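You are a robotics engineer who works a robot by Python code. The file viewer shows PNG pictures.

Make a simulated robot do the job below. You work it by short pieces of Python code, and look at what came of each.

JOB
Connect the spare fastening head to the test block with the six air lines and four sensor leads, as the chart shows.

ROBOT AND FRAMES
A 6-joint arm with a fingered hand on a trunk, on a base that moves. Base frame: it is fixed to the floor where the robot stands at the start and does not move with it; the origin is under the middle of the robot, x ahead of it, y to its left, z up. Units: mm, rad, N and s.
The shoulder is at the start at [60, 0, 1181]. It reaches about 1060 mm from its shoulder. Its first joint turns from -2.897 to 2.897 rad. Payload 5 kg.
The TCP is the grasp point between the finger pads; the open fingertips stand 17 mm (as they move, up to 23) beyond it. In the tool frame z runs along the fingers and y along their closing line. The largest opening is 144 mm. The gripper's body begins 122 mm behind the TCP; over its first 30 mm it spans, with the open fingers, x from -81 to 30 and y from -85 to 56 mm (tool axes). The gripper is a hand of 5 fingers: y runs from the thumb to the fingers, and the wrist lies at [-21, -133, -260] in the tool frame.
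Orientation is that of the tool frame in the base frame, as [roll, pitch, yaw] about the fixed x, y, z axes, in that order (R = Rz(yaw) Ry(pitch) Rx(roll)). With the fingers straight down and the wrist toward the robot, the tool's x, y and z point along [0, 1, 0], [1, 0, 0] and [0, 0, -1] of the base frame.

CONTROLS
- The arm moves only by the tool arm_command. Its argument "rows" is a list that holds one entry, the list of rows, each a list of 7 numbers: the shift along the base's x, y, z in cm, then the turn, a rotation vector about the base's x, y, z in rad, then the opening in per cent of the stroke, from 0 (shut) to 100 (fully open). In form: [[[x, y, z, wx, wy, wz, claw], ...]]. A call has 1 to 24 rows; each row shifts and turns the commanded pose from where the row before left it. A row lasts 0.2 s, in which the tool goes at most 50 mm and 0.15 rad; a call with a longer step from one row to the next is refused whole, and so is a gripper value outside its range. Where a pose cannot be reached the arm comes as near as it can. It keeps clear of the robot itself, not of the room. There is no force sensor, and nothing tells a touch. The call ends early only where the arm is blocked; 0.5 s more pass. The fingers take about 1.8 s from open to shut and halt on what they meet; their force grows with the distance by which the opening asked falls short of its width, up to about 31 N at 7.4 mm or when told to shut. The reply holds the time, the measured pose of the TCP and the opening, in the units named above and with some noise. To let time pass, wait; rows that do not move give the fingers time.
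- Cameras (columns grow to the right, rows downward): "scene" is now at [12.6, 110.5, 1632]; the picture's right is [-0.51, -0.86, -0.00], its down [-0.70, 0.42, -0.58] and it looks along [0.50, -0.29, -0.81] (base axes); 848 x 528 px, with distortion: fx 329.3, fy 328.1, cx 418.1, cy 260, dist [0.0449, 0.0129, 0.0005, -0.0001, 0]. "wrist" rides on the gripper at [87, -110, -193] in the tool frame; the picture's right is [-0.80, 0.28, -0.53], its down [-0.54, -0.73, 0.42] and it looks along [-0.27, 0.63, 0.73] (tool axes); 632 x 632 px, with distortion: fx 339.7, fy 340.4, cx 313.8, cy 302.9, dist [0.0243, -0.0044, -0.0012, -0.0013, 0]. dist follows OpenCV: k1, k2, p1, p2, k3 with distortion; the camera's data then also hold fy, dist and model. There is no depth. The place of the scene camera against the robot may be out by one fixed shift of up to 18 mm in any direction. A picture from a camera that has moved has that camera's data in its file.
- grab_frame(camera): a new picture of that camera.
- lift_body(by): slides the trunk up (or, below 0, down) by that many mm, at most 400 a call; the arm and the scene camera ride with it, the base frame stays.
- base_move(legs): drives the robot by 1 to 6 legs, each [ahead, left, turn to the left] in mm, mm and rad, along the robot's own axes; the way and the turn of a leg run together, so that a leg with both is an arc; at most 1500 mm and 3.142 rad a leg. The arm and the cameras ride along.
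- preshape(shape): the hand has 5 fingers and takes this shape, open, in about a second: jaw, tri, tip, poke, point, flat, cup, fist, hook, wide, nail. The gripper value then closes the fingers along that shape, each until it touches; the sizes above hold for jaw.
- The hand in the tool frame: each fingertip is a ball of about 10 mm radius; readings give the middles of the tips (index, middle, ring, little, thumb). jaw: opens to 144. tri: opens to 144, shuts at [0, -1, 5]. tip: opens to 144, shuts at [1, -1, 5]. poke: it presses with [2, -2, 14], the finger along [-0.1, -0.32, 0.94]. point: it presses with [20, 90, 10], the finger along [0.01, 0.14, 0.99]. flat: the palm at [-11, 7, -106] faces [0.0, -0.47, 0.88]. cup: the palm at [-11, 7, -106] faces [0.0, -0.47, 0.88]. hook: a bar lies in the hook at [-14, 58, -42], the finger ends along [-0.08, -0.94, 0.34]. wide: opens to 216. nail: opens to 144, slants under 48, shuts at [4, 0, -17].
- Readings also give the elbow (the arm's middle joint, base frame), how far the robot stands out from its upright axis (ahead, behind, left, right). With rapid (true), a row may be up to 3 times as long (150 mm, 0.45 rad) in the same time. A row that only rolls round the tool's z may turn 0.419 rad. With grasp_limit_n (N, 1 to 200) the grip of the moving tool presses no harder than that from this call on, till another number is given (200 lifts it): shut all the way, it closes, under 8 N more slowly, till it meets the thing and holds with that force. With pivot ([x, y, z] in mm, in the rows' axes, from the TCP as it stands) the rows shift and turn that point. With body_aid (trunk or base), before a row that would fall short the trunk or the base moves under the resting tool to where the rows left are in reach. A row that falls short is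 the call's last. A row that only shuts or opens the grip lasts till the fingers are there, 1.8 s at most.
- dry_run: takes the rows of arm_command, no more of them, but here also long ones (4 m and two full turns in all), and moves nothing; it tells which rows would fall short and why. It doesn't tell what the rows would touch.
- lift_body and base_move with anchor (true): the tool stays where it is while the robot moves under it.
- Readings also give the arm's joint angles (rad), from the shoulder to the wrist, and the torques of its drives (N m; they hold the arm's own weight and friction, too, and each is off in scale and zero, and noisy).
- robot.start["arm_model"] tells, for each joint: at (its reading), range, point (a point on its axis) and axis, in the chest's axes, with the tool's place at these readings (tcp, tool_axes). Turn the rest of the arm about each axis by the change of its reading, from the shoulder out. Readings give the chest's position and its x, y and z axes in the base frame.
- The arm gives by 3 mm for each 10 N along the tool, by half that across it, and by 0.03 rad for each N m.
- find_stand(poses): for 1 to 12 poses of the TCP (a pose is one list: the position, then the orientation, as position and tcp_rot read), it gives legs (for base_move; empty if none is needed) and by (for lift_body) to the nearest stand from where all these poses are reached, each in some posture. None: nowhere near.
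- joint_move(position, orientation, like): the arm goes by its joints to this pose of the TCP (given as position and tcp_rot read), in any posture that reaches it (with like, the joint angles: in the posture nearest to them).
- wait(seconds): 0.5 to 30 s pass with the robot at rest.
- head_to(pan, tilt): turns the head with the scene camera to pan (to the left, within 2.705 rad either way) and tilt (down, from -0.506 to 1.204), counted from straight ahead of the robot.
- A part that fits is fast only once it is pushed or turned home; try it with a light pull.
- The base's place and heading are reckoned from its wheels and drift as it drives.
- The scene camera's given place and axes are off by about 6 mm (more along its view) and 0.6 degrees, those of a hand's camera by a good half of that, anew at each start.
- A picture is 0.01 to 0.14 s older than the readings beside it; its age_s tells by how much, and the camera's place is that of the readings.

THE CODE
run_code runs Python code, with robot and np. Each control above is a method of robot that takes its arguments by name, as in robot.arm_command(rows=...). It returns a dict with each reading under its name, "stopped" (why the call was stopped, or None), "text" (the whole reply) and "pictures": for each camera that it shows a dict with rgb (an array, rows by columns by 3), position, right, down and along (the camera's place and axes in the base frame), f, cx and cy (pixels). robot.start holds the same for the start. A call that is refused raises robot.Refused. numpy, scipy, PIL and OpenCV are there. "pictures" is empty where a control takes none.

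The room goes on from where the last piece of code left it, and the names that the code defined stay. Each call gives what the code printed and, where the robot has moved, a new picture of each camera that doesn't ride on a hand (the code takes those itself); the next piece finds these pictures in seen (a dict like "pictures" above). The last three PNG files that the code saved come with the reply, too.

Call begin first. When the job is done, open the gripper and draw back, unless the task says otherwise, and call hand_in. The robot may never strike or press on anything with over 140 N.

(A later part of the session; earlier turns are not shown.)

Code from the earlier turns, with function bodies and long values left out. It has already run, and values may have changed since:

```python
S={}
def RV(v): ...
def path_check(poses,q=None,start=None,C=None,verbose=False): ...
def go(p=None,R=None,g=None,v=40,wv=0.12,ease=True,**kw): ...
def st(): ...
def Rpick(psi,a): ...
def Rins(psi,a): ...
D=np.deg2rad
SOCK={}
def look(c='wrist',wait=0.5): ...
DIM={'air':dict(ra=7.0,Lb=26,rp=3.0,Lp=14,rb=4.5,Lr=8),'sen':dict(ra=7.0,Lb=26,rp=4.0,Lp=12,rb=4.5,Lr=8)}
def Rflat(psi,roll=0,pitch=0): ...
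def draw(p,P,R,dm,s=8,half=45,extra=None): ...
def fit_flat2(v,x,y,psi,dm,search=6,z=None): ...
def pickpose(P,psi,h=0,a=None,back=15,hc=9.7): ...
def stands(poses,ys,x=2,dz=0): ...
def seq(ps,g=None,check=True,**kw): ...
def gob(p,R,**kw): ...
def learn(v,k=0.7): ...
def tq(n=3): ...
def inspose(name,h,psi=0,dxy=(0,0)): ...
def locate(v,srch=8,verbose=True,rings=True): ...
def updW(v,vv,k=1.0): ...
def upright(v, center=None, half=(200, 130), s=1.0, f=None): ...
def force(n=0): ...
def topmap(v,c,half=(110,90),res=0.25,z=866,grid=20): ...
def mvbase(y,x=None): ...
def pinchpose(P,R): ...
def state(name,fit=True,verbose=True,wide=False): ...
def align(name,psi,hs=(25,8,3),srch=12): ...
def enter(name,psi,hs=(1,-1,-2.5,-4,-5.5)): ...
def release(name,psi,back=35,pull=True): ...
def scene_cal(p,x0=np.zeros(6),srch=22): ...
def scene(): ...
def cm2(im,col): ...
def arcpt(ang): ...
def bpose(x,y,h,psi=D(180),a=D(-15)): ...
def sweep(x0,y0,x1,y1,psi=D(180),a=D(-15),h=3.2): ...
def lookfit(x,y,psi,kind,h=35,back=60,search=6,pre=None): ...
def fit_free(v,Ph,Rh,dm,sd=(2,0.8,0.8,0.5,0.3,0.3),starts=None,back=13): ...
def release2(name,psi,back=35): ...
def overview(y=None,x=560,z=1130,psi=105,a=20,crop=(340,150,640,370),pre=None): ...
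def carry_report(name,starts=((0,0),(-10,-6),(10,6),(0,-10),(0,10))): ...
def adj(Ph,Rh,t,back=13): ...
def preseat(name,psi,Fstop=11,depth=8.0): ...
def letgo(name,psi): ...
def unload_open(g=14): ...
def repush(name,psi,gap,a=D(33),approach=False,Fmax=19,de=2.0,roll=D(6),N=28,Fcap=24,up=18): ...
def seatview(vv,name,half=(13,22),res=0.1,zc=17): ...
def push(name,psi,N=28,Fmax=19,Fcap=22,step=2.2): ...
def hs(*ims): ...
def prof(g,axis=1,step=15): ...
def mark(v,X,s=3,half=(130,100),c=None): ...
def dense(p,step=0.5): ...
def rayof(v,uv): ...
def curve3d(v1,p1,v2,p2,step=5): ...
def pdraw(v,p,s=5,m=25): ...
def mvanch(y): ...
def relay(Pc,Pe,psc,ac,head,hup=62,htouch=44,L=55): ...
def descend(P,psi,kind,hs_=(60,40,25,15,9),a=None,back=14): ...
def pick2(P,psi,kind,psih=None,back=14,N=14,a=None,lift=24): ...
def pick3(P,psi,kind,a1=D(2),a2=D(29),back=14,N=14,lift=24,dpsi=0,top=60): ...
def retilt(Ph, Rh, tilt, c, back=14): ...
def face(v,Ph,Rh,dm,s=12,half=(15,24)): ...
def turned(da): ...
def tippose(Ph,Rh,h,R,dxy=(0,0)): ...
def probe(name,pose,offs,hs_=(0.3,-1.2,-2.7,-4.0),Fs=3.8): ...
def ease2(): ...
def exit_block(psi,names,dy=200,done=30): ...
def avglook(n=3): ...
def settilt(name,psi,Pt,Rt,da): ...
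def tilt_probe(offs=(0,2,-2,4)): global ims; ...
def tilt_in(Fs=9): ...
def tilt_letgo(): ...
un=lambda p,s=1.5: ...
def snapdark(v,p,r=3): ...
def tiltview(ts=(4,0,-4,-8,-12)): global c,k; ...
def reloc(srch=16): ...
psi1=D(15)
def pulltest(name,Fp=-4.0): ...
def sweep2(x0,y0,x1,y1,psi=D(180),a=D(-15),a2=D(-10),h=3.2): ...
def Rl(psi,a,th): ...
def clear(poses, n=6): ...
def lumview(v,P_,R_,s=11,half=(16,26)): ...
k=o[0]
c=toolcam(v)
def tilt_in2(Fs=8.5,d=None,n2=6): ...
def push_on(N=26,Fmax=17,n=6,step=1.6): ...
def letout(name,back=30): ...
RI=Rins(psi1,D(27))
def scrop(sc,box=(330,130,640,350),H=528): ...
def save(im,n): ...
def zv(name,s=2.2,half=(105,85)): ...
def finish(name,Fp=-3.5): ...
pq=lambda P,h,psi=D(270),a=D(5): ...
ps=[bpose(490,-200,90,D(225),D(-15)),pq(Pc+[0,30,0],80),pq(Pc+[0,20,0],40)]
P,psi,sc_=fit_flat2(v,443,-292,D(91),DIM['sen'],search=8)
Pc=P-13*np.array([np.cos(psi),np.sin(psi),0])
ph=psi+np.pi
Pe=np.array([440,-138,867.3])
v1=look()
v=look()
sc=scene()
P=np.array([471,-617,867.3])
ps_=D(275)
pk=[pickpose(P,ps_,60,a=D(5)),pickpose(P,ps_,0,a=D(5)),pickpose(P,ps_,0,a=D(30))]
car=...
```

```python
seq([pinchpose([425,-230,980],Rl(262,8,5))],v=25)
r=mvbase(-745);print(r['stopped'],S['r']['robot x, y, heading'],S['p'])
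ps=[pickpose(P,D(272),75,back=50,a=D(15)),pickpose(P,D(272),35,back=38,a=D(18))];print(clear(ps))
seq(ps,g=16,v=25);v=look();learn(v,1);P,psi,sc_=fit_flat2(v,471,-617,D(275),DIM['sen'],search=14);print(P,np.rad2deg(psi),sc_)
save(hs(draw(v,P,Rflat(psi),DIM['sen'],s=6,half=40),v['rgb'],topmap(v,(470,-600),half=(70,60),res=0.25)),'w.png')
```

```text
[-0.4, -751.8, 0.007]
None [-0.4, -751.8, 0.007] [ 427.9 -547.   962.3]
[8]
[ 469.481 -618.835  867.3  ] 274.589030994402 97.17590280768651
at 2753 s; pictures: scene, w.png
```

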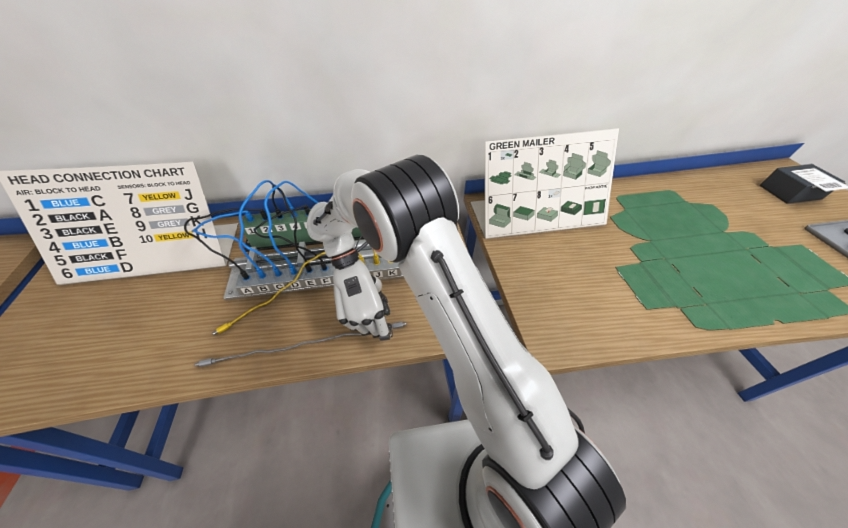

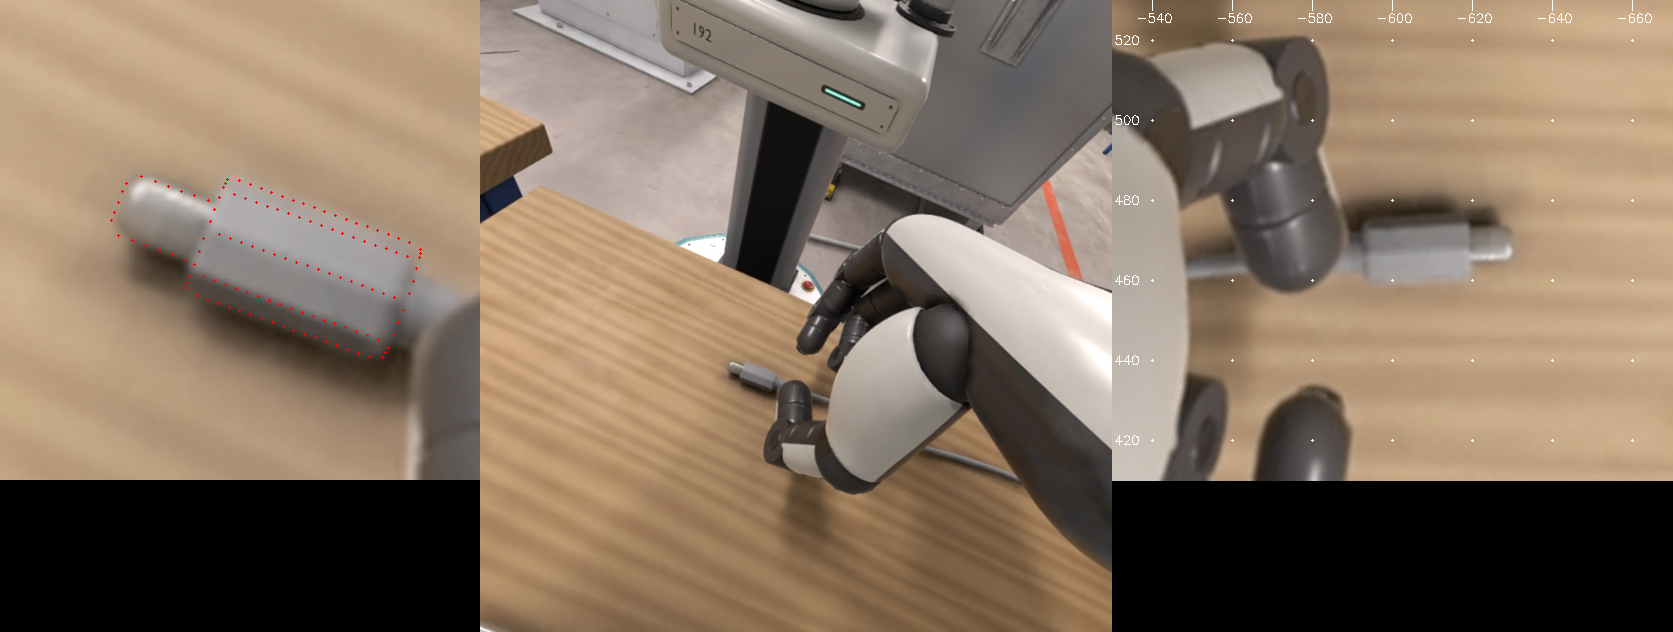

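```python
ok=pick4(P,D(273.5),'sen',a1=D(8),a2=D(29),back=14.5,N=15,dpsi=D(1),top=36);print(ok)
```

```text
h 8 [0.5 1.4 0.4] [0.4 0.2 0.3] [ 469.1 -615.9  867.3] 275.5 95
 h 4 [-0.7  0.9  0. ] [ 0.2  0.  -0. ] [ 468.3 -616.7  867.3] 275.4 103
 h 2 [-0.5  0.9  1.7] [0.2 0.2 0. ] [ 468.2 -616.3  867.3] 275.9 105
 h 0.7 [ 1.8 -0.3 -0.3] [ 0.3  0.4 -0.2] [ 470.4 -616.5  867.3] 276.3 110
 h -0.6 [ 0.3 -0.2  0.7] [-0.8 -0.1  1.1] [ 468.9 -616.6  867.3] 276.0 113
 h -2 [-0.4 -0.5  2. ] [-0.5 -0.5  2.6] [ 468.6 -618.6  867.3] 275.0 112
 shut 11.9 [  5.7  14.1 -17.7] [  3.1 -18.4 -19. ] [-0.6 -0.2  0.2]
  a 15 9.5 [0.5 1.3 1.4] [-0.1 -0.3  2.6]
  a 22 10.1 [0.1 1.3 1.4] [0.4 1.2 1.2]
  a 29 10.2 [-0.   0.6  2.5] [-1.6  0.9  3.9]
 flat [ 468.398 -617.982  867.3  ] 273.305827033752 97.91629211750579
 table fit [ 0.016  0.097 -0.024  1.036 -0.488  0.067] 121 [14.119  0.413 -6.302] [0.878 0.024 0.477]
 lifted 8.2 [  4.9  13.2 -16.1] [  4.1 -16.1 -17.5] [ 0.472  0.266 -0.325 -1.985 -4.129 -0.604] 101
True
at 2773 s; pictures: scene, a.png
```

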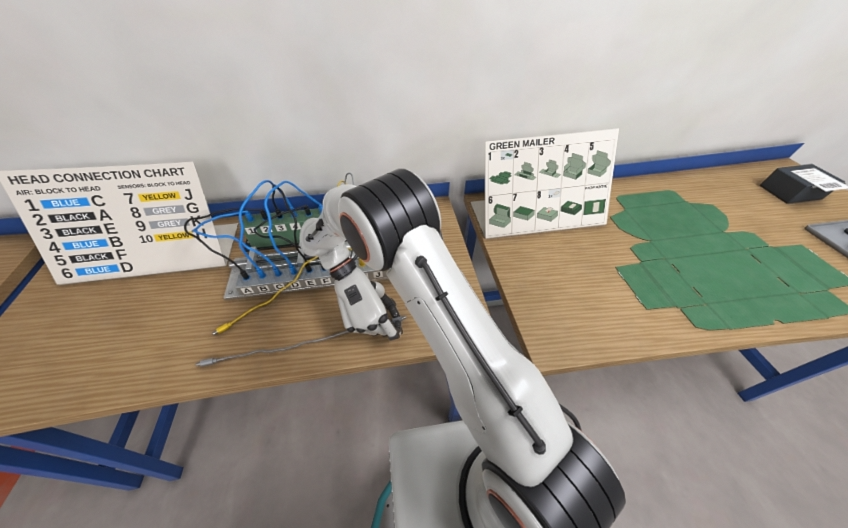

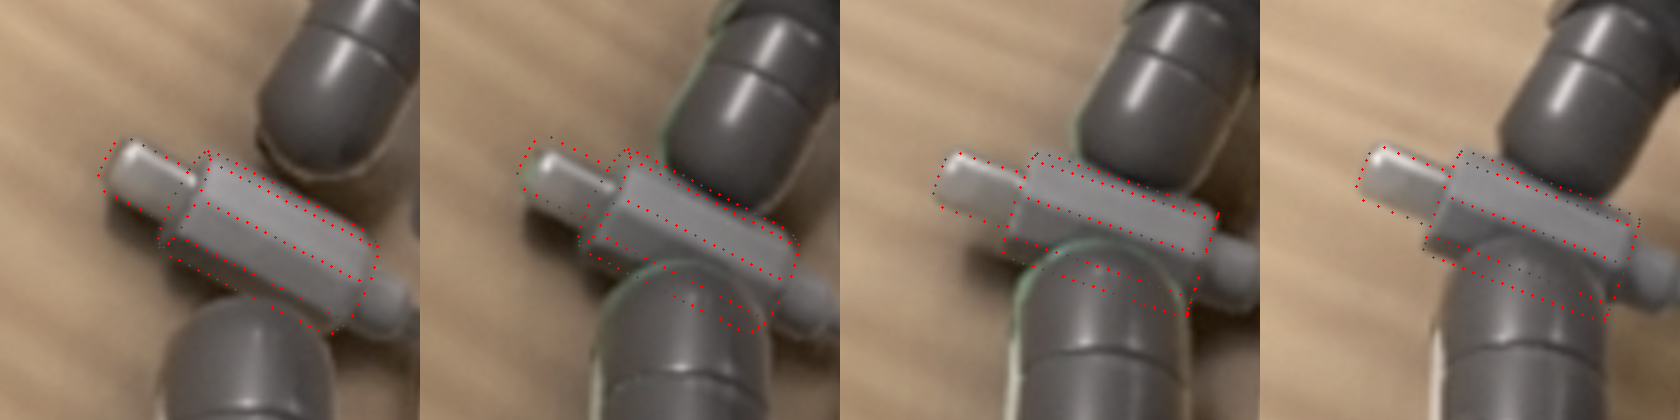

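```python
S['Ph0'],S['Rh0']=S['Ph'],S['Rh']
car=[pinchpose([475,-612,915],Rl(255,29,8)),pinchpose([500,-615,935],Rl(210,29,35)),pinchpose([555,-615,955],RV([0,0,D(12)])@Rl(188,28,68)),inspose('K',35,psi1,(-50,-10))]
print(clear(car),path_check(car));seq(car,v=15,wv=0.08)
S['t0']=None;v=look();vv=locate(v,16);updW(v,vv);print(SOCK['K'])
gob(*inspose('K',24,psi1,(-6,-3)),v=10)
v=tiltview(ts=(8,4,0,-4));sc=scene();save(hs(lumview(v,k[2],k[3],s=10),upright(v,s=1.3,half=(240,200))[0],scrop(sc,(180,170,480,380),520)),'w.png')
```

```text
[27, 124, 123] {'q': array([ 0.13 ,  0.494,  0.   ,  2.307, -0.874, -1.266, -0.64 ]), 'margin': np.float64(0.23), 'smin': np.float64(76.5), 'err': np.float64(0.0), 'jump': np.float64(0.21)}
 loc 1 7 8 9 10 E F G H J K [ 1.298  5.333 -0.654  0.776 -0.088 -0.563] res 0.08
[ 658.324 -608.836  910.959]
6.9 [  6.2  12.8 -16.    3.2 -15.9 -18. ]
(0, 0) [ 0.5  1.3 -0.4  7.2 -3.7  3.8] 144.1
(-6, 2) [ 0.5  1.3 -0.6  8.8 -2.2  4.7] 145.0
(-12, 4) [ 0.5  1.3 -0.6  8.9 -2.1  4.7] 145.0
(6, -2) [ 0.5  1.1 -0.6  6.7 -0.2  8.1] 140.5
fit tilt -0.5
8 [14.6 -1.  -4.6] [0.867 0.024 0.497] 29.8
4 [14.9 -1.5 -5.4] [ 0.896 -0.009  0.443] 26.3
0 [15.2 -1.9 -6.2] [ 0.921 -0.042  0.387] 22.8
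-4 [15.5 -2.4 -7. ] [ 0.941 -0.075  0.329] 19.3
at 2787 s; pictures: scene, a.png, w.png
```

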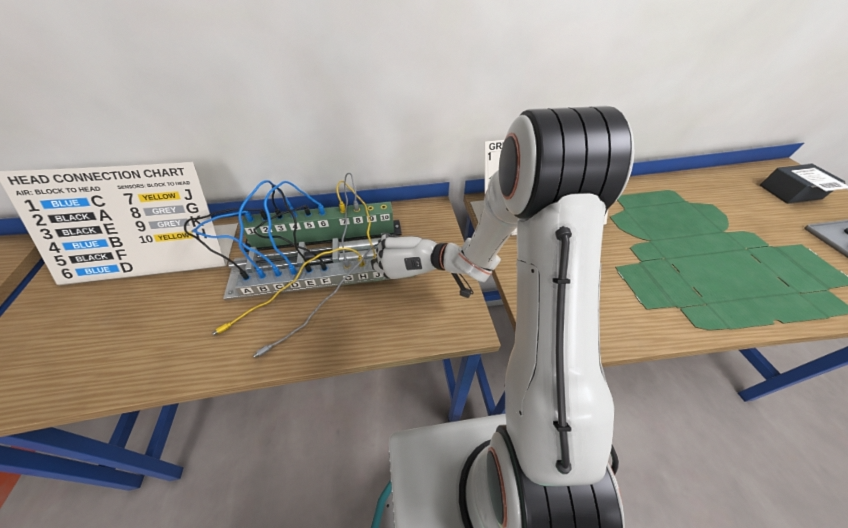

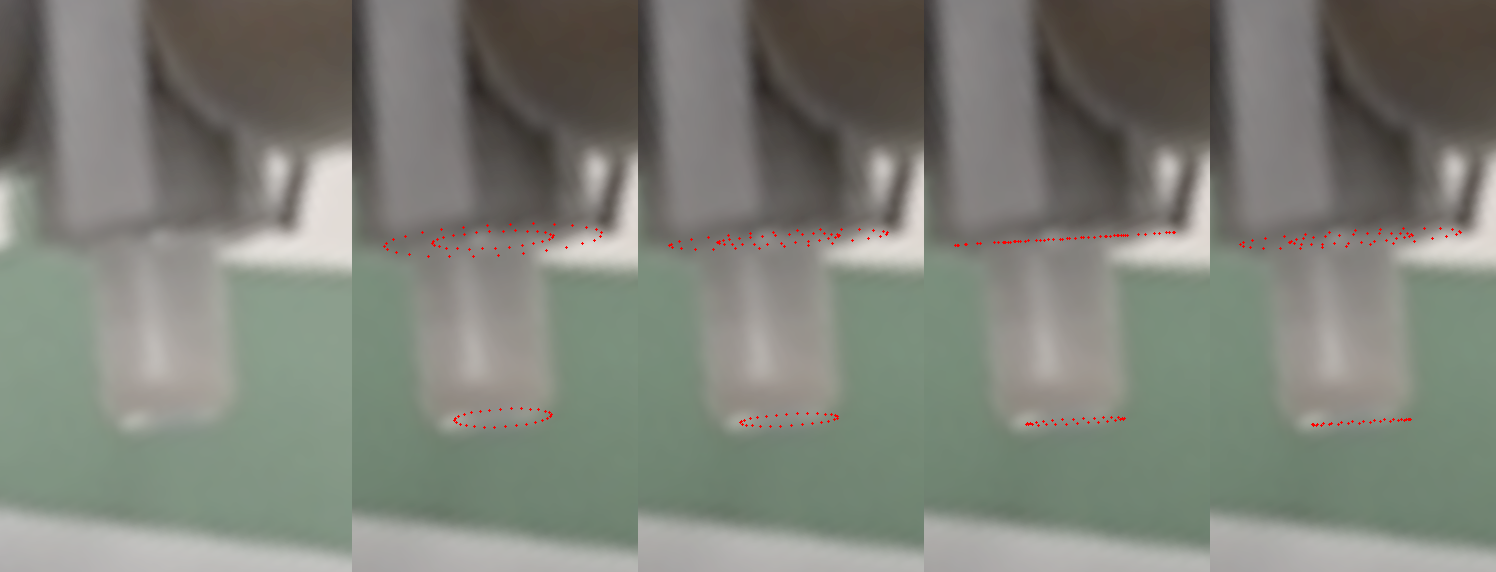

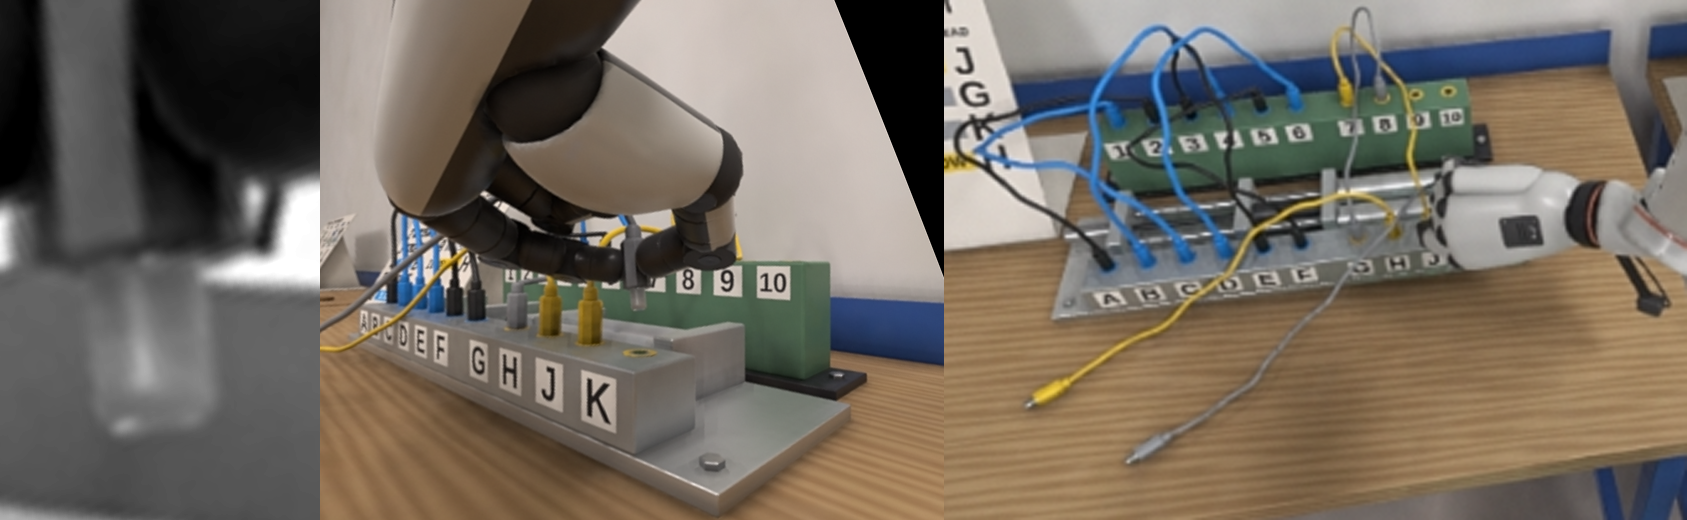

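```python
Pt,Rt=retilt(k[2],k[3],D(-4),c);Pt=Pt-1.3*np.array([-0.33,0,0.94])+[0,0.3,0];print(Pt,Rt[:,0])
i0=face(v,Pt,Rt,S['dm'],s=8.6,half=(13,26))
reloc();S['t0']=None;settilt('K',psi1,Pt,Rt,D(4));gob(*S['tl']['tp'](0,20),v=8)
ims=tilt_probe(offs=(0,2,-2,4));save(hs(i0,*ims),'a.png');print(S['tl']['d'],S['tl']['h'])
```

```text
[15.939 -2.098 -8.265] [ 0.941 -0.075  0.329]
 loc 10 G H J K [-0.004 -0.077 -0.668  0.555  0.746  0.745] res 0.04
tip [ 0.4  0.3 14.5] tilt [-4.1 -1. ] F [0. 0. 0.] w 6.9
tip [-0.6 -0.4  3.9] tilt [-4. -1.] F [0. 0. 0.] w 6.9
tip [ 0.3 -0.1  2.5] tilt [-3.5 -0.5] F [0. 0. 0.] w 6.9
[ 485.009 -763.575  920.78 ]
[0. 0.] 0.3 tip [-0.3  0.4  0.1] tilt [-3.7 -1. ] F [-0.8 -0.4  0.3] w 6.9
[0. 0.] -1.2 tip [-0.2  0.5 -0.9] tilt [-3.7 -1.1] F [-0.9 -0.8  0.8] w 6.9
[0. 0.] -2.7 tip [-0.3  0.2 -1.2] tilt [-3.7 -1.1] F [-0.   0.7  3.5] w 6.9
[0. 0.] -4.0 tip [ 0.3  0.1 -1.7] tilt [-3.7 -1. ] F [-0.3  1.7  6.8] w 6.9
[1.5 1.3] 0.3 tip [1.9 0.9 0.7] tilt [-3.7 -1. ] F [-0.8 -0.4  1. ] w 6.9
[1.5 1.3] -1.2 tip [ 1.4  0.6 -1.2] tilt [-3.7 -1. ] F [-1.  -1.1  0.2] w 6.9
[1.5 1.3] -2.7 tip [ 0.9  1.4 -2.5] tilt [-3.7 -0.9] F [-1.1  1.   3.2] w 7.0
[1.5 1.3] -4.0 tip [ 1.   1.2 -2.8] tilt [-3.7 -0.9] F [-2.6  0.9  4.3] w 7.1
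[1.492 1.332] -4.0
at 2803 s; pictures: scene, a.png
```

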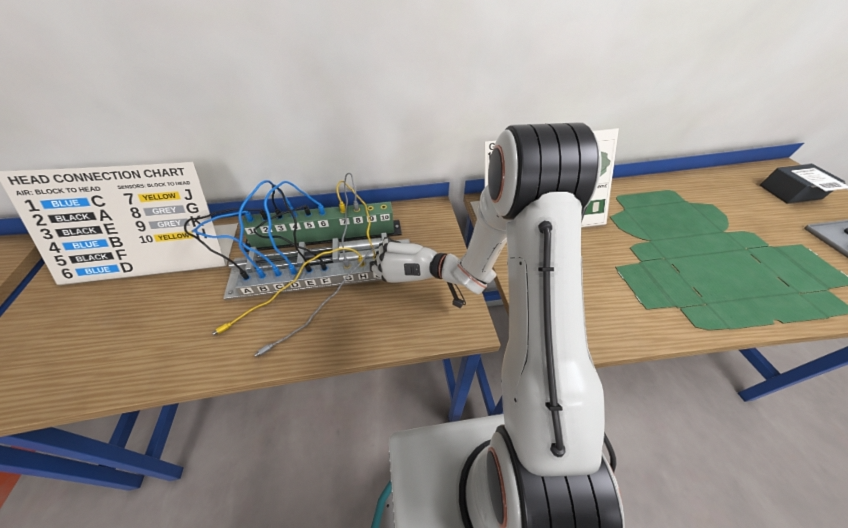

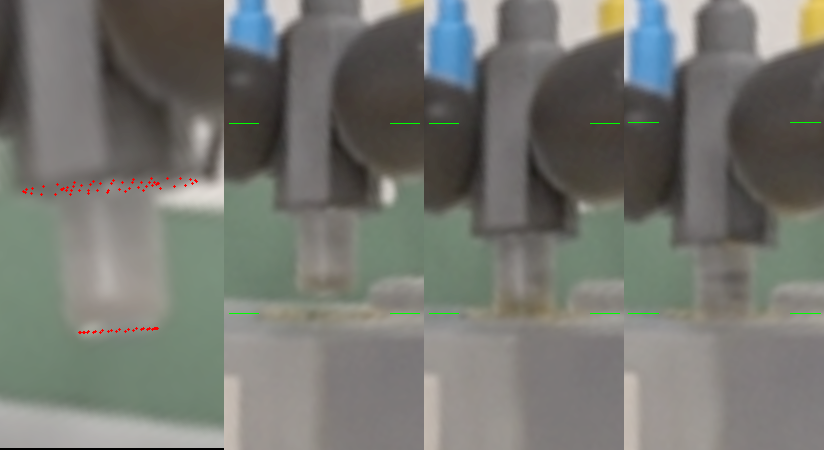

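```python
T=S['tl'];T['h']-=0.6;gob(*T['tp'](D(1.5),T['h'],(1.0,1.0)),v=3);state('K',fit=False)
ims=tilt_in2(d=(0.5,0.8));save(hs(*ims),'a.png')
```

```text
tip [ 1.4  1.3 -3.9] tilt [-2.2 -0.6] F [-1.1  1.5  4.3] w 6.6
2 -5.1 tip [ 1.1  1.4 -4. ] tilt [-1.7 -0.6] F [0.4 2.  3.7] w 6.6
4 -5.6 tip [ 1.5  1.7 -4.8] tilt [ 0.3 -0.2] F [1.1 2.3 5.2] w 6.6
-7.1 [0.5 0.8] tip [ 1.7  1.7 -5.7] tilt [ 0.3 -0.2] F [0.5 2.  4.7] w 6.6
-8.6 [0.5 0.8] tip [ 1.6  1.8 -6.5] tilt [ 0.3 -0.2] F [0.2 2.1 7.8] w 6.6
-10.1 [0.5 0.8] tip [ 1.   2.  -7.1] tilt [ 0.3 -0.2] F [0.8 2.7 8.5] w 6.6
at 2809 s; pictures: scene, a.png
```

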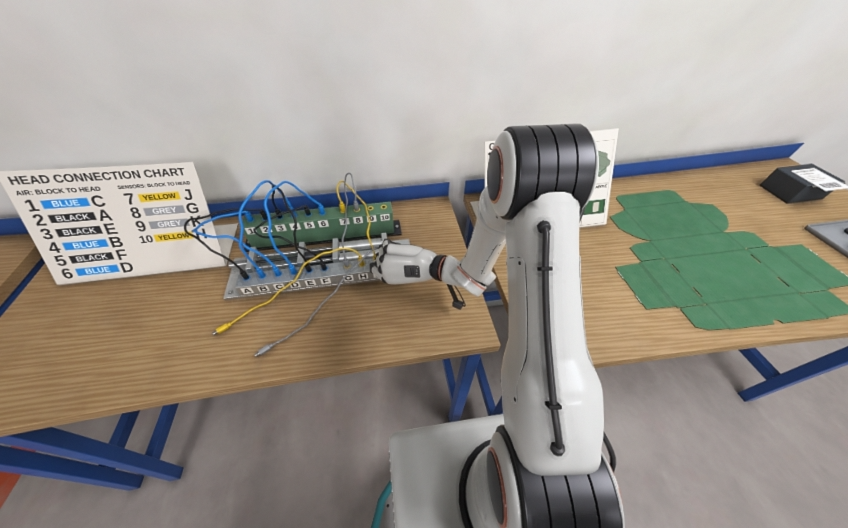

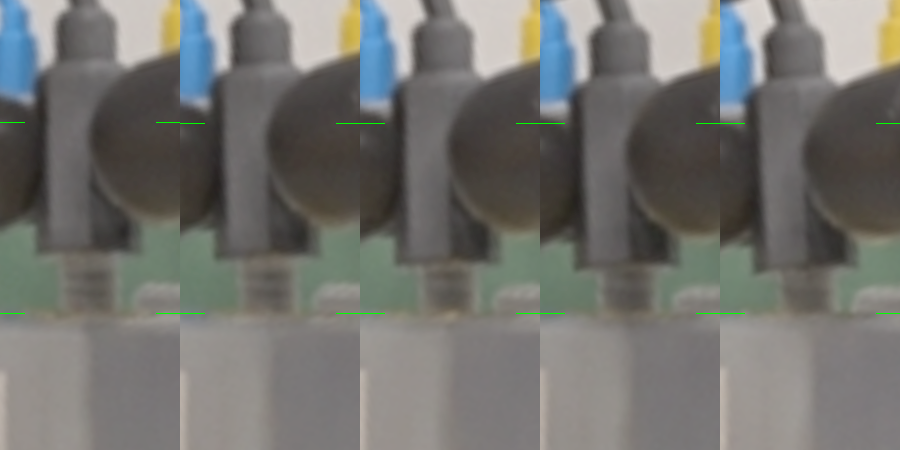

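```python
S['tl']['d']=np.array([1.6,1.0]);ims=push_on(N=25,Fmax=16,n=8);save(hs(*ims),'a.png')
```

```text
-11.7 tip [ 1.2  1.7 -8.3] tilt [ 0.2 -0.2] F [-1.4  1.9  9.9] w 6.1
-13.3 tip [ 1.2  1.6 -9.2] tilt [ 0.3 -0.1] F [-2.4  3.  14. ] w 6.5
-14.9 tip [  0.9   1.5 -10.1] tilt [-0.1 -0.1] F [-2.6  2.6 16.4] w 6.5
at 2813 s; pictures: scene, a.png
```

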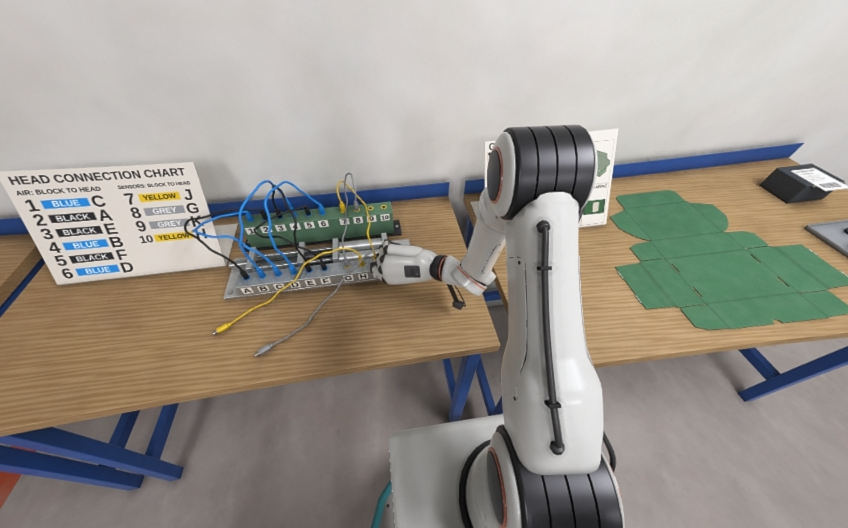

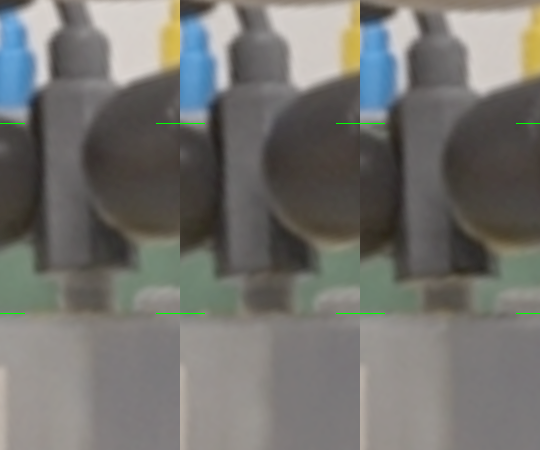

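```python
T=S['tl'];gob(*T['tp'](T['da'],T['h']+2.5,(1.8,0.6)),v=3);s_=state('K',fit=False);T['h']+=2.5;T['F']=s_['F'][2];T['d']=np.array([1.8,0.6])
tilt_letgo();vv=locate(look(),4,False);i0=seatview(vv,'K')
ims=repush('K',psi1,4.8,a=D(29),Fmax=15,Fcap=21)
save(hs(i0,*ims),'a.png')
```

```text
tip [ 1.   1.6 -9.7] tilt [-0.2 -0.1] F [-1.9  2.7 10. ] w 6.5
-2.2 [0. 0.] [ 0.1 -0.4 -0.3] [0.8 1.6 4. ] 6.6 -0.3
-4.4 [0.  0.3] [ 0.1 -0.1 -0.9] [-0.4  0.9  9.3] 6.6 -0.6
-6.6 [0.  0.3] [-0.3  0.  -1.9] [-0.1  3.1 12.4] 6.7 -0.6
-8.8 [0.2 0.3] [-0.4 -0.2 -4.9] [-1.7  1.2 10.3] 6.5 -0.0
-11.0 [0.5 0.3] [-0.5 -0.  -5.6] [-1.2  1.1 13.5] 6.9 -0.0
-13.2 [0.8 0.3] [-0.2 -0.1 -6.5] [-3.5  0.1 19.2] 7.0 -1.5
at 2828 s; pictures: scene, a.png
```

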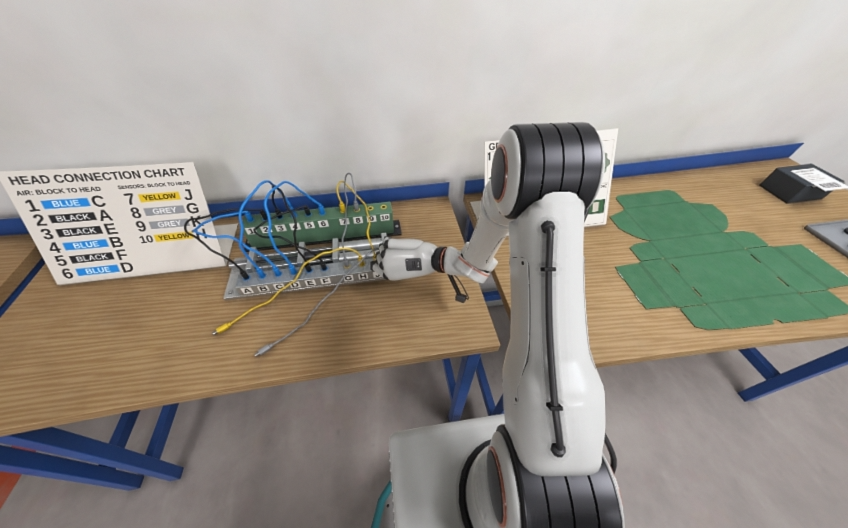

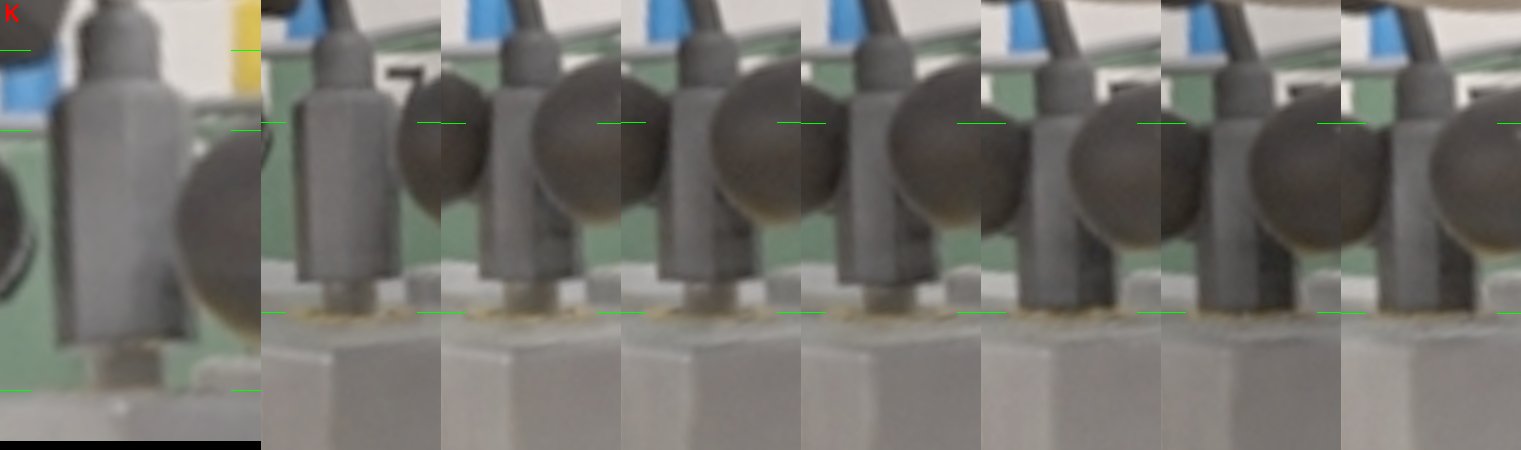

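```python
ease2();ims=pulltest('K',-3.5);letout('K')
p0=S['pc'].copy();R0=S['Rc'].copy()
seq([(p0+[-15,-25,8],R0),(p0+[-25,-85,35],R0)],v=12)
v=look();vv=locate(v,5,False);i0=[seatview(vv,n) for n in 'JK'] if vv else []
v,sc=overview(y=-760,x=540,z=1070,psi=170,a=0,pre=[(p0+[-50,-120,110],R0)],crop=(180,160,480,380))
save(hs(topmap(sc,(540,-400),half=(300,150),res=0.55,grid=40),*i0),'t.png')
```

```text
pull -6.7 2.8; pull -5.0 -0.2; pull -4.2 -0.6; pull -3.4 -4.0; now -2.5
at 2845 s; pictures: scene, w.png, t.png
```

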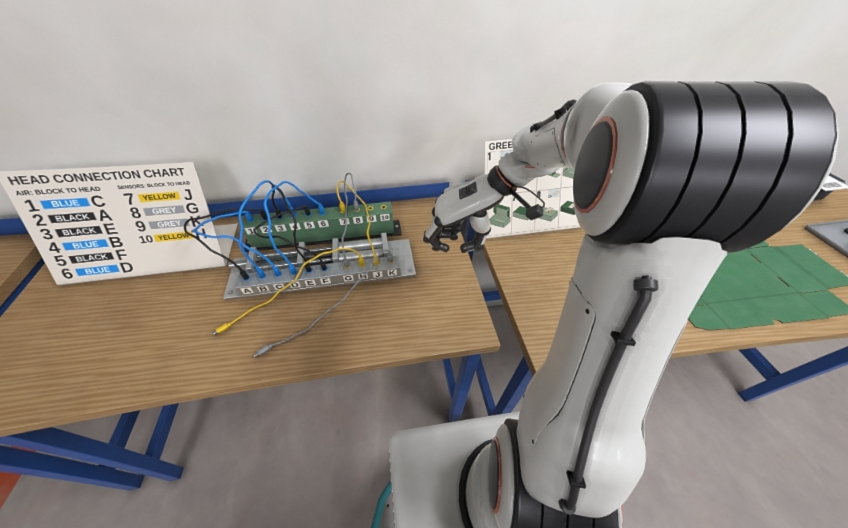

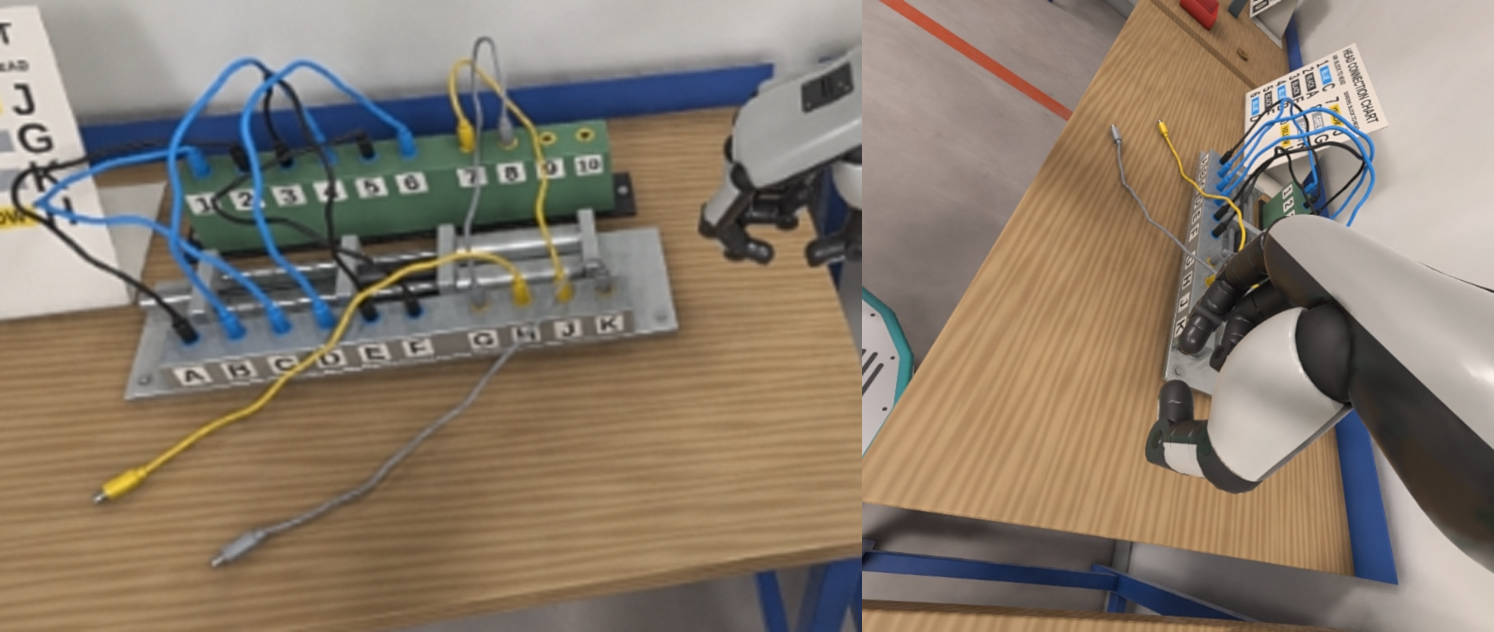

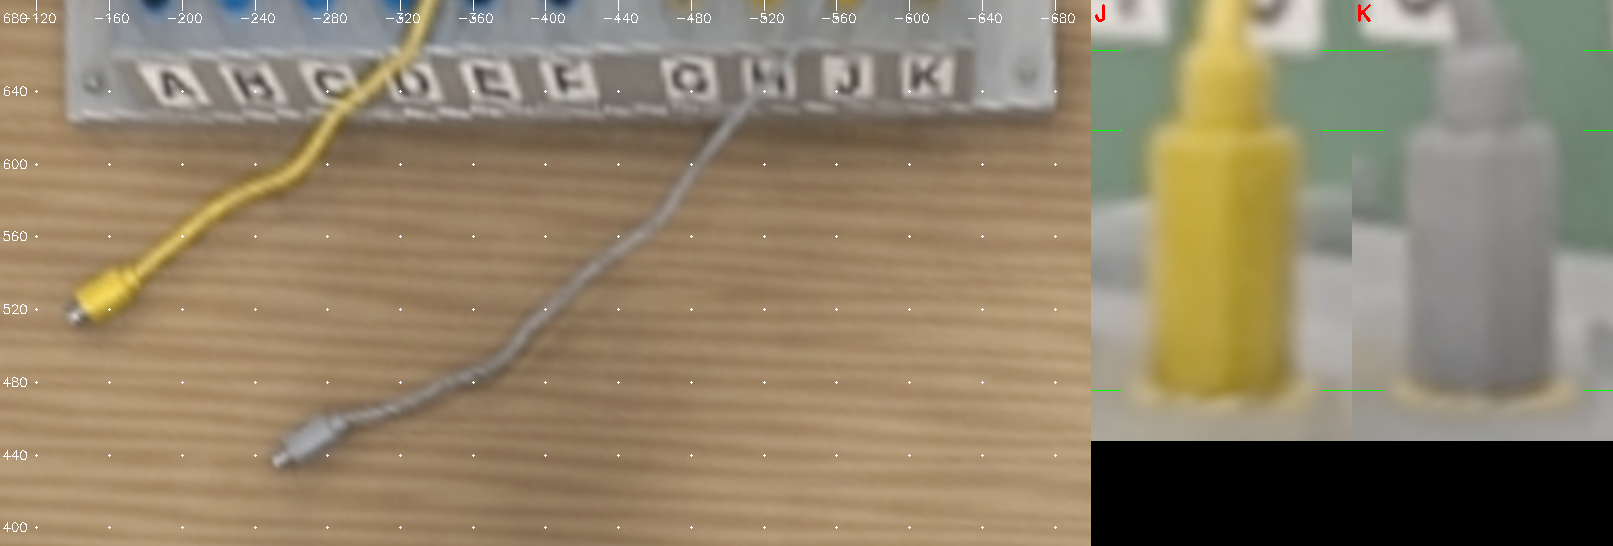

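```python
P=np.array([442,-258,867.3]);ps_=D(121)
pk=[pickpose(P,ps_,45,a=D(18)),pickpose(P,ps_,0,a=D(18)),pickpose(P,ps_,0,a=D(33))]
car=[pinchpose([455,-290,935],Rl(130,32,0)),pinchpose([470,-340,1010],Rl(165,31,10)),pinchpose([490,-430,1100],Rl(190,30,40)),pinchpose([540,-560,1180],RI),pinchpose([590,-720,1190],RI),pinchpose([780,-730,1130],RI),pinchpose([844,-640,1030],RI),pinchpose([844,-561,975],RI)]
stands(pk+car,[-230,-330,-480,-560,-620,-680]);print();stands(pk+car,[-480,-560,-620],x=-50)
```

```text
-230 [(0.25, 98), (0.27, 91), (0.44, 118), (0.53, 128), (0.82, 117), (0.72, 113), (0.69, 92), None, None, None, None] None
-330 [(0.13, 79), (0.15, 76), (0.3, 105), (0.38, 123), (0.67, 127), (0.64, 124), (0.75, 114), (0.58, 68), None, None, (0.66, 48)] [ 0.591  1.299  0.     0.691 -1.392 -1.69   0.422]
-480 [(0.1, 57), (0.12, 64), (0.22, 87), (0.28, 99), (0.57, 129), (0.51, 130), (0.39, 132), (0.9, 107), (0.98, 72), (0.99, 76), (1.03, 90)] [ 0.404  1.029  0.     1.207 -1.351 -1.409  0.107]
-560 [(0.16, 49), (0.19, 59), (0.25, 81), (0.29, 86), (0.57, 124), (0.5, 126), (0.26, 133), (0.69, 120), (1.22, 92), (1.12, 91), (1.1, 97)] [ 0.289  0.957  0.     1.346 -1.294 -1.289  0.004]
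-620 [(0.25, 42), (0.27, 54), (0.31, 77), (0.34, 78), (0.61, 118), (0.52, 120), (0.18, 128), (0.56, 126), (1.14, 101), (1.18, 96), (1.14, 98)] [ 0.198  0.922  0.     1.414 -1.243 -1.205 -0.058]
-680 [(0.35, 35), (0.37, 47), (0.39, 72), (0.41, 70), (0.67, 112), (0.57, 114), (0.14, 113), (0.46, 129), (1.03, 106), (1.15, 98), (1.11, 96)] [ 0.102  0.901  0.     1.455 -1.188 -1.124 -0.111]

-480 [(0.25, 57), (0.27, 60), (0.37, 87), (0.44, 100), (0.75, 121), (0.67, 122), (0.52, 128), (0.96, 101), (0.64, 45), (0.59, 43), (0.87, 68)] [ 0.375  1.187  0.     0.903 -1.39  -1.417  0.268]
-560 [(0.31, 47), (0.33, 53), (0.4, 79), (0.45, 88), (0.75, 118), (0.66, 120), (0.39, 129), (0.83, 114), (0.99, 75), (0.9, 70), (0.96, 81)] [ 0.268  1.097  0.     1.076 -1.35  -1.287  0.151]
-620 [(0.38, 39), (0.41, 47), (0.45, 73), (0.5, 80), (0.79, 114), (0.68, 117), (0.32, 123), (0.7, 120), (1.16, 87), (1.03, 80), (1.0, 85)] [ 0.183  1.056  0.     1.155 -1.313 -1.197  0.086]
at 2845 s; pictures: none, as the robot has not moved
```

```python
seq([pinchpose([500,-640,1080],Rpick(D(160),D(10)))],v=30)
r=mvbase(-600);print(r['stopped'],S['r']['robot x, y, heading'])
seq([pinchpose([500,-400,1030],Rpick(D(135),D(24)))],v=30);v=look();vv=locate(v,16)
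if vv: updW(v,vv)
print(SOCK['K'],SOCK['9'])
P,psi,im=lookfit(442,-258,D(121),'sen',h=38,back=38,search=12)
save(hs(im,S['lv']['rgb'],topmap(S['lv'],(450,-280),half=(70,60),res=0.25)),'w.png')
```

```text
[5.8, -600.4, 0.0]
None [5.8, -600.4, 0.0]
 loc A B H J K [ 0.007 -2.714  0.261 -0.878 -0.278 -0.042] res 0.05
[ 658.329 -606.033  910.959] [ 842.83  -561.889  960.959]
plug [ 441.735 -258.652  867.3  ] 121.2 93
at 2855 s; pictures: scene, w.png
```

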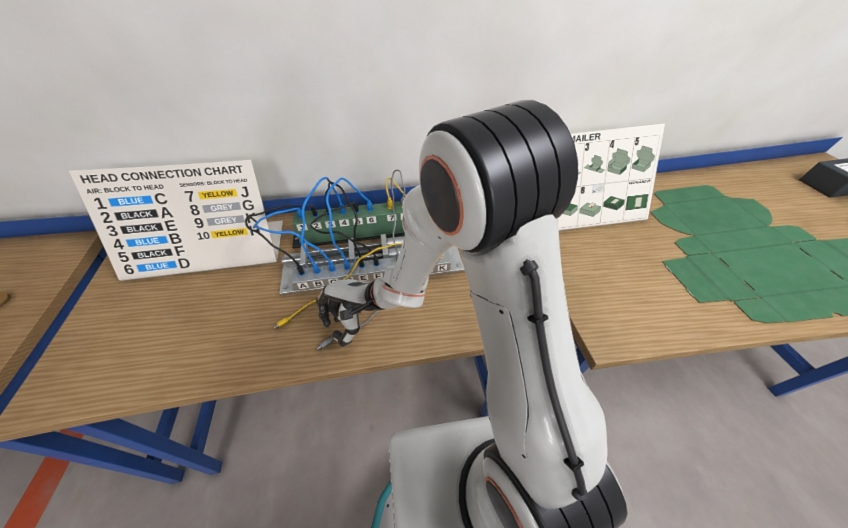

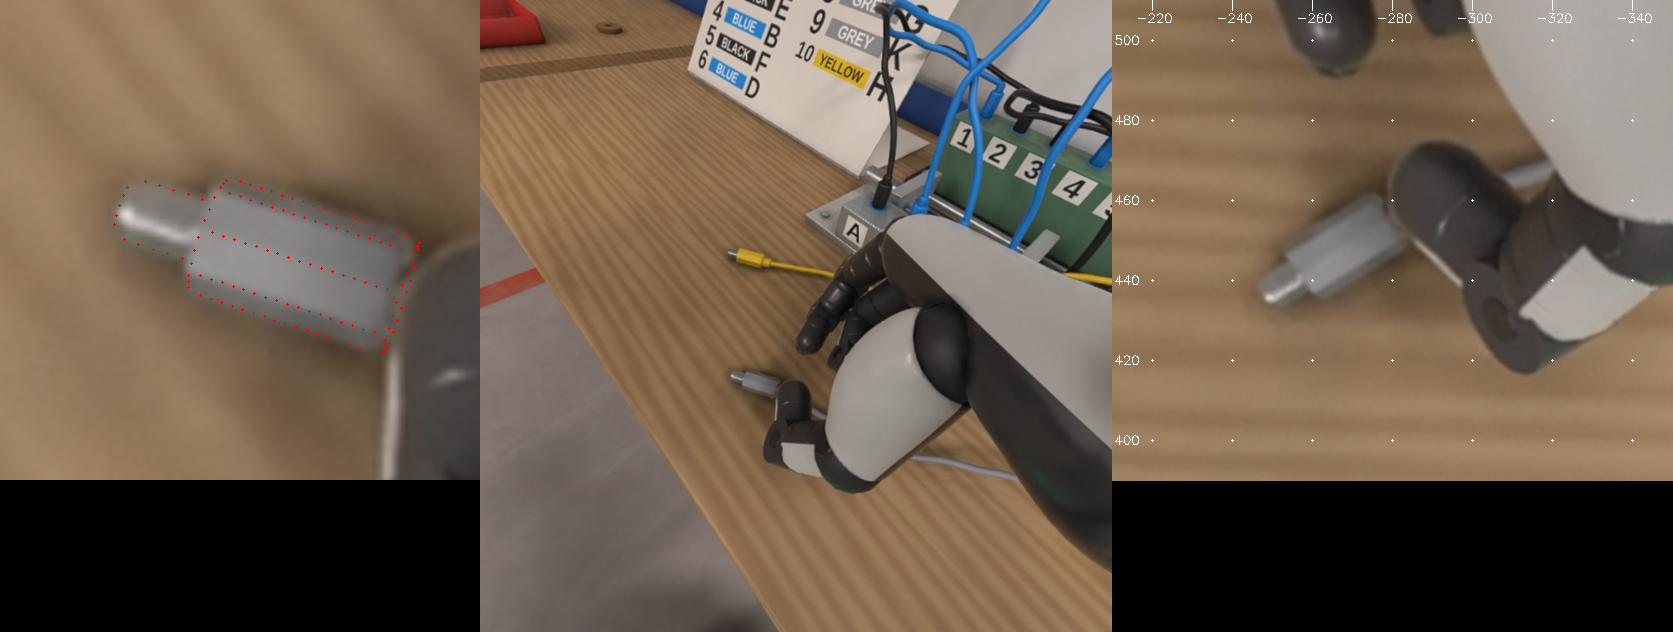

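```python
ok=pick4(P,psi,'sen',a1=D(17),a2=D(33),back=14.5,N=16,dpsi=D(3),top=38);print(ok)
```

```text
h 8 [-0.1 -0.2 -0.1] [ 1.8  1.5 -2.7] [ 441.9 -258.5  867.3] 121.6 90
 h 4 [ 0.   0.8 -0.2] [ 1.3  1.5 -2.2] [ 441.9 -257.6  867.3] 121.8 98
 h 2 [ 0.5 -0.2  0.2] [ 0.9 -0.  -0.9] [ 442.5 -258.7  867.3] 122.3 103
 h 0.7 [0.2 0.5 0.5] [ 1.2  1.1 -1.6] [ 442.7 -258.1  867.3] 121.4 105
 h -0.6 [0.4 1.6 0.8] [0.8 1.2 1.8] [ 442.2 -257.3  867.3] 121.7 102
 h -2 [0.2 1.4 2. ] [1.7 2.1 3.3] [ 442.1 -257.3  867.3] 121.9 102
 shut 10.7 [  5.3  13.6 -15.6] [  4.6 -17.8 -19.3] [1.5 1.6 2. ]
  a 22 9.2 [1.  0.  0.8] [0.5 0.2 2.6]
  a 28 9.1 [ 1.5 -1.   1.5] [1.2 1.  3. ]
  a 33 8.9 [2.  0.1 1.2] [2.1 1.8 1.3]
 flat [ 442.982 -259.137  867.3  ] 119.4730764718995 85.79116325125854
 table fit [-0.064  0.432 -0.062  6.152 -0.475 -0.366] 107 [14.272 -1.385 -6.55 ] [0.84  0.09  0.535]
 lifted 8.1 [  5.4  13.1 -15.9] [  3.2 -17.1 -17.7] [ 0.458  0.387 -0.423  3.829 -2.923 -0.108] 92
True
at 2874 s; pictures: scene, a.png
```

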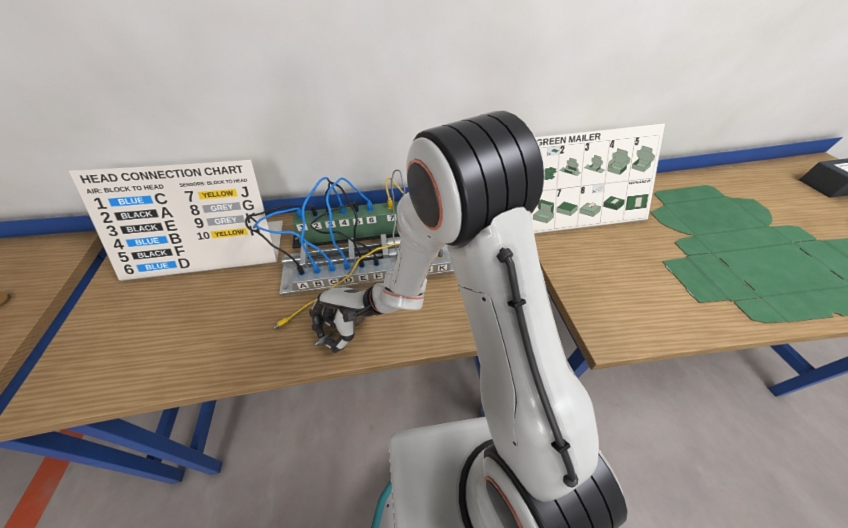

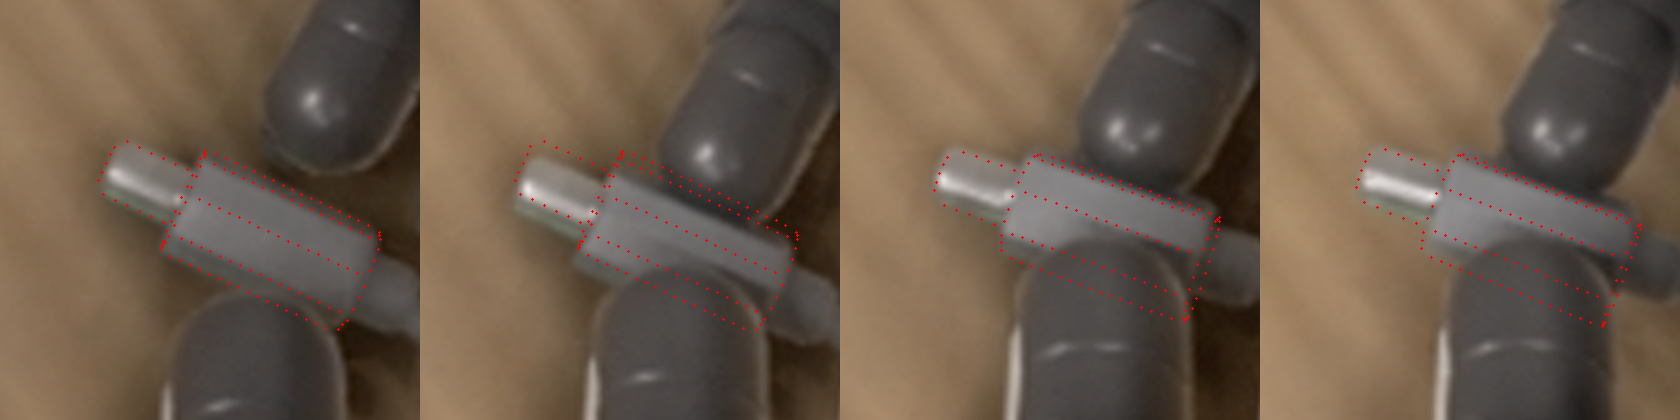

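```python
S['Ph0'],S['Rh0']=S['Ph'],S['Rh']
car=[pinchpose([450,-285,935],Rl(130,32,0)),pinchpose([460,-330,1015],Rl(165,31,10)),pinchpose([490,-420,1115],Rl(190,30,40)),pinchpose([545,-570,1200],RI),pinchpose([590,-730,1200],RI),pinchpose([770,-750,1140],RI),pinchpose([830,-700,1070],RI)]
print(clear(car),path_check(car))
seq(car[:5],v=16,wv=0.08);sc1=scene();seq(car[5:],v=14,wv=0.08);v=tiltview(ts=(3,-2,-7,-12));sc=scene()
save(hs(scrop(sc1,(340,90,580,290),480),scrop(sc,(340,90,580,290),480),upright(v,(790,-620,1030),s=0.9,half=(330,267))[0]),'w.png')
```

```text
[72, 72, 91, 163, 243, 190] {'q': array([ 0.444,  0.856,  0.   ,  1.263, -1.385, -1.482,  0.248]), 'margin': np.float64(0.25), 'smin': np.float64(77.6), 'err': np.float64(0.0), 'jump': np.float64(0.15)}
7.0 [  5.   11.5 -16.3   3.6 -17.2 -18.2]
(0, 0) [ 0.4 -0.9  0.1  2.3 -2.   4.1] 171.8
(-6, 2) [ 0.7 -0.9  0.1  2.3 -4.6  6.1] 172.5
(-12, 4) [ 0.7 -0.1 -0.2  3.6 -7.   4.3] 169.3
(6, -2) [ 0.4 -0.8  0.2  9.1 -1.1  3.2] 170.1
fit tilt 2.4
3 [15.9 -1.8 -7.2] [0.91  0.01  0.415] 24.5
-2 [16.3 -2.4 -8.2] [ 0.939 -0.032  0.344] 20.1
-7 [16.7 -3.  -9.2] [ 0.96  -0.073  0.27 ] 15.7
-12 [ 17.1  -3.6 -10.3] [ 0.974 -0.114  0.194] 11.3
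at 2895 s; pictures: scene, a.png, w.png
```

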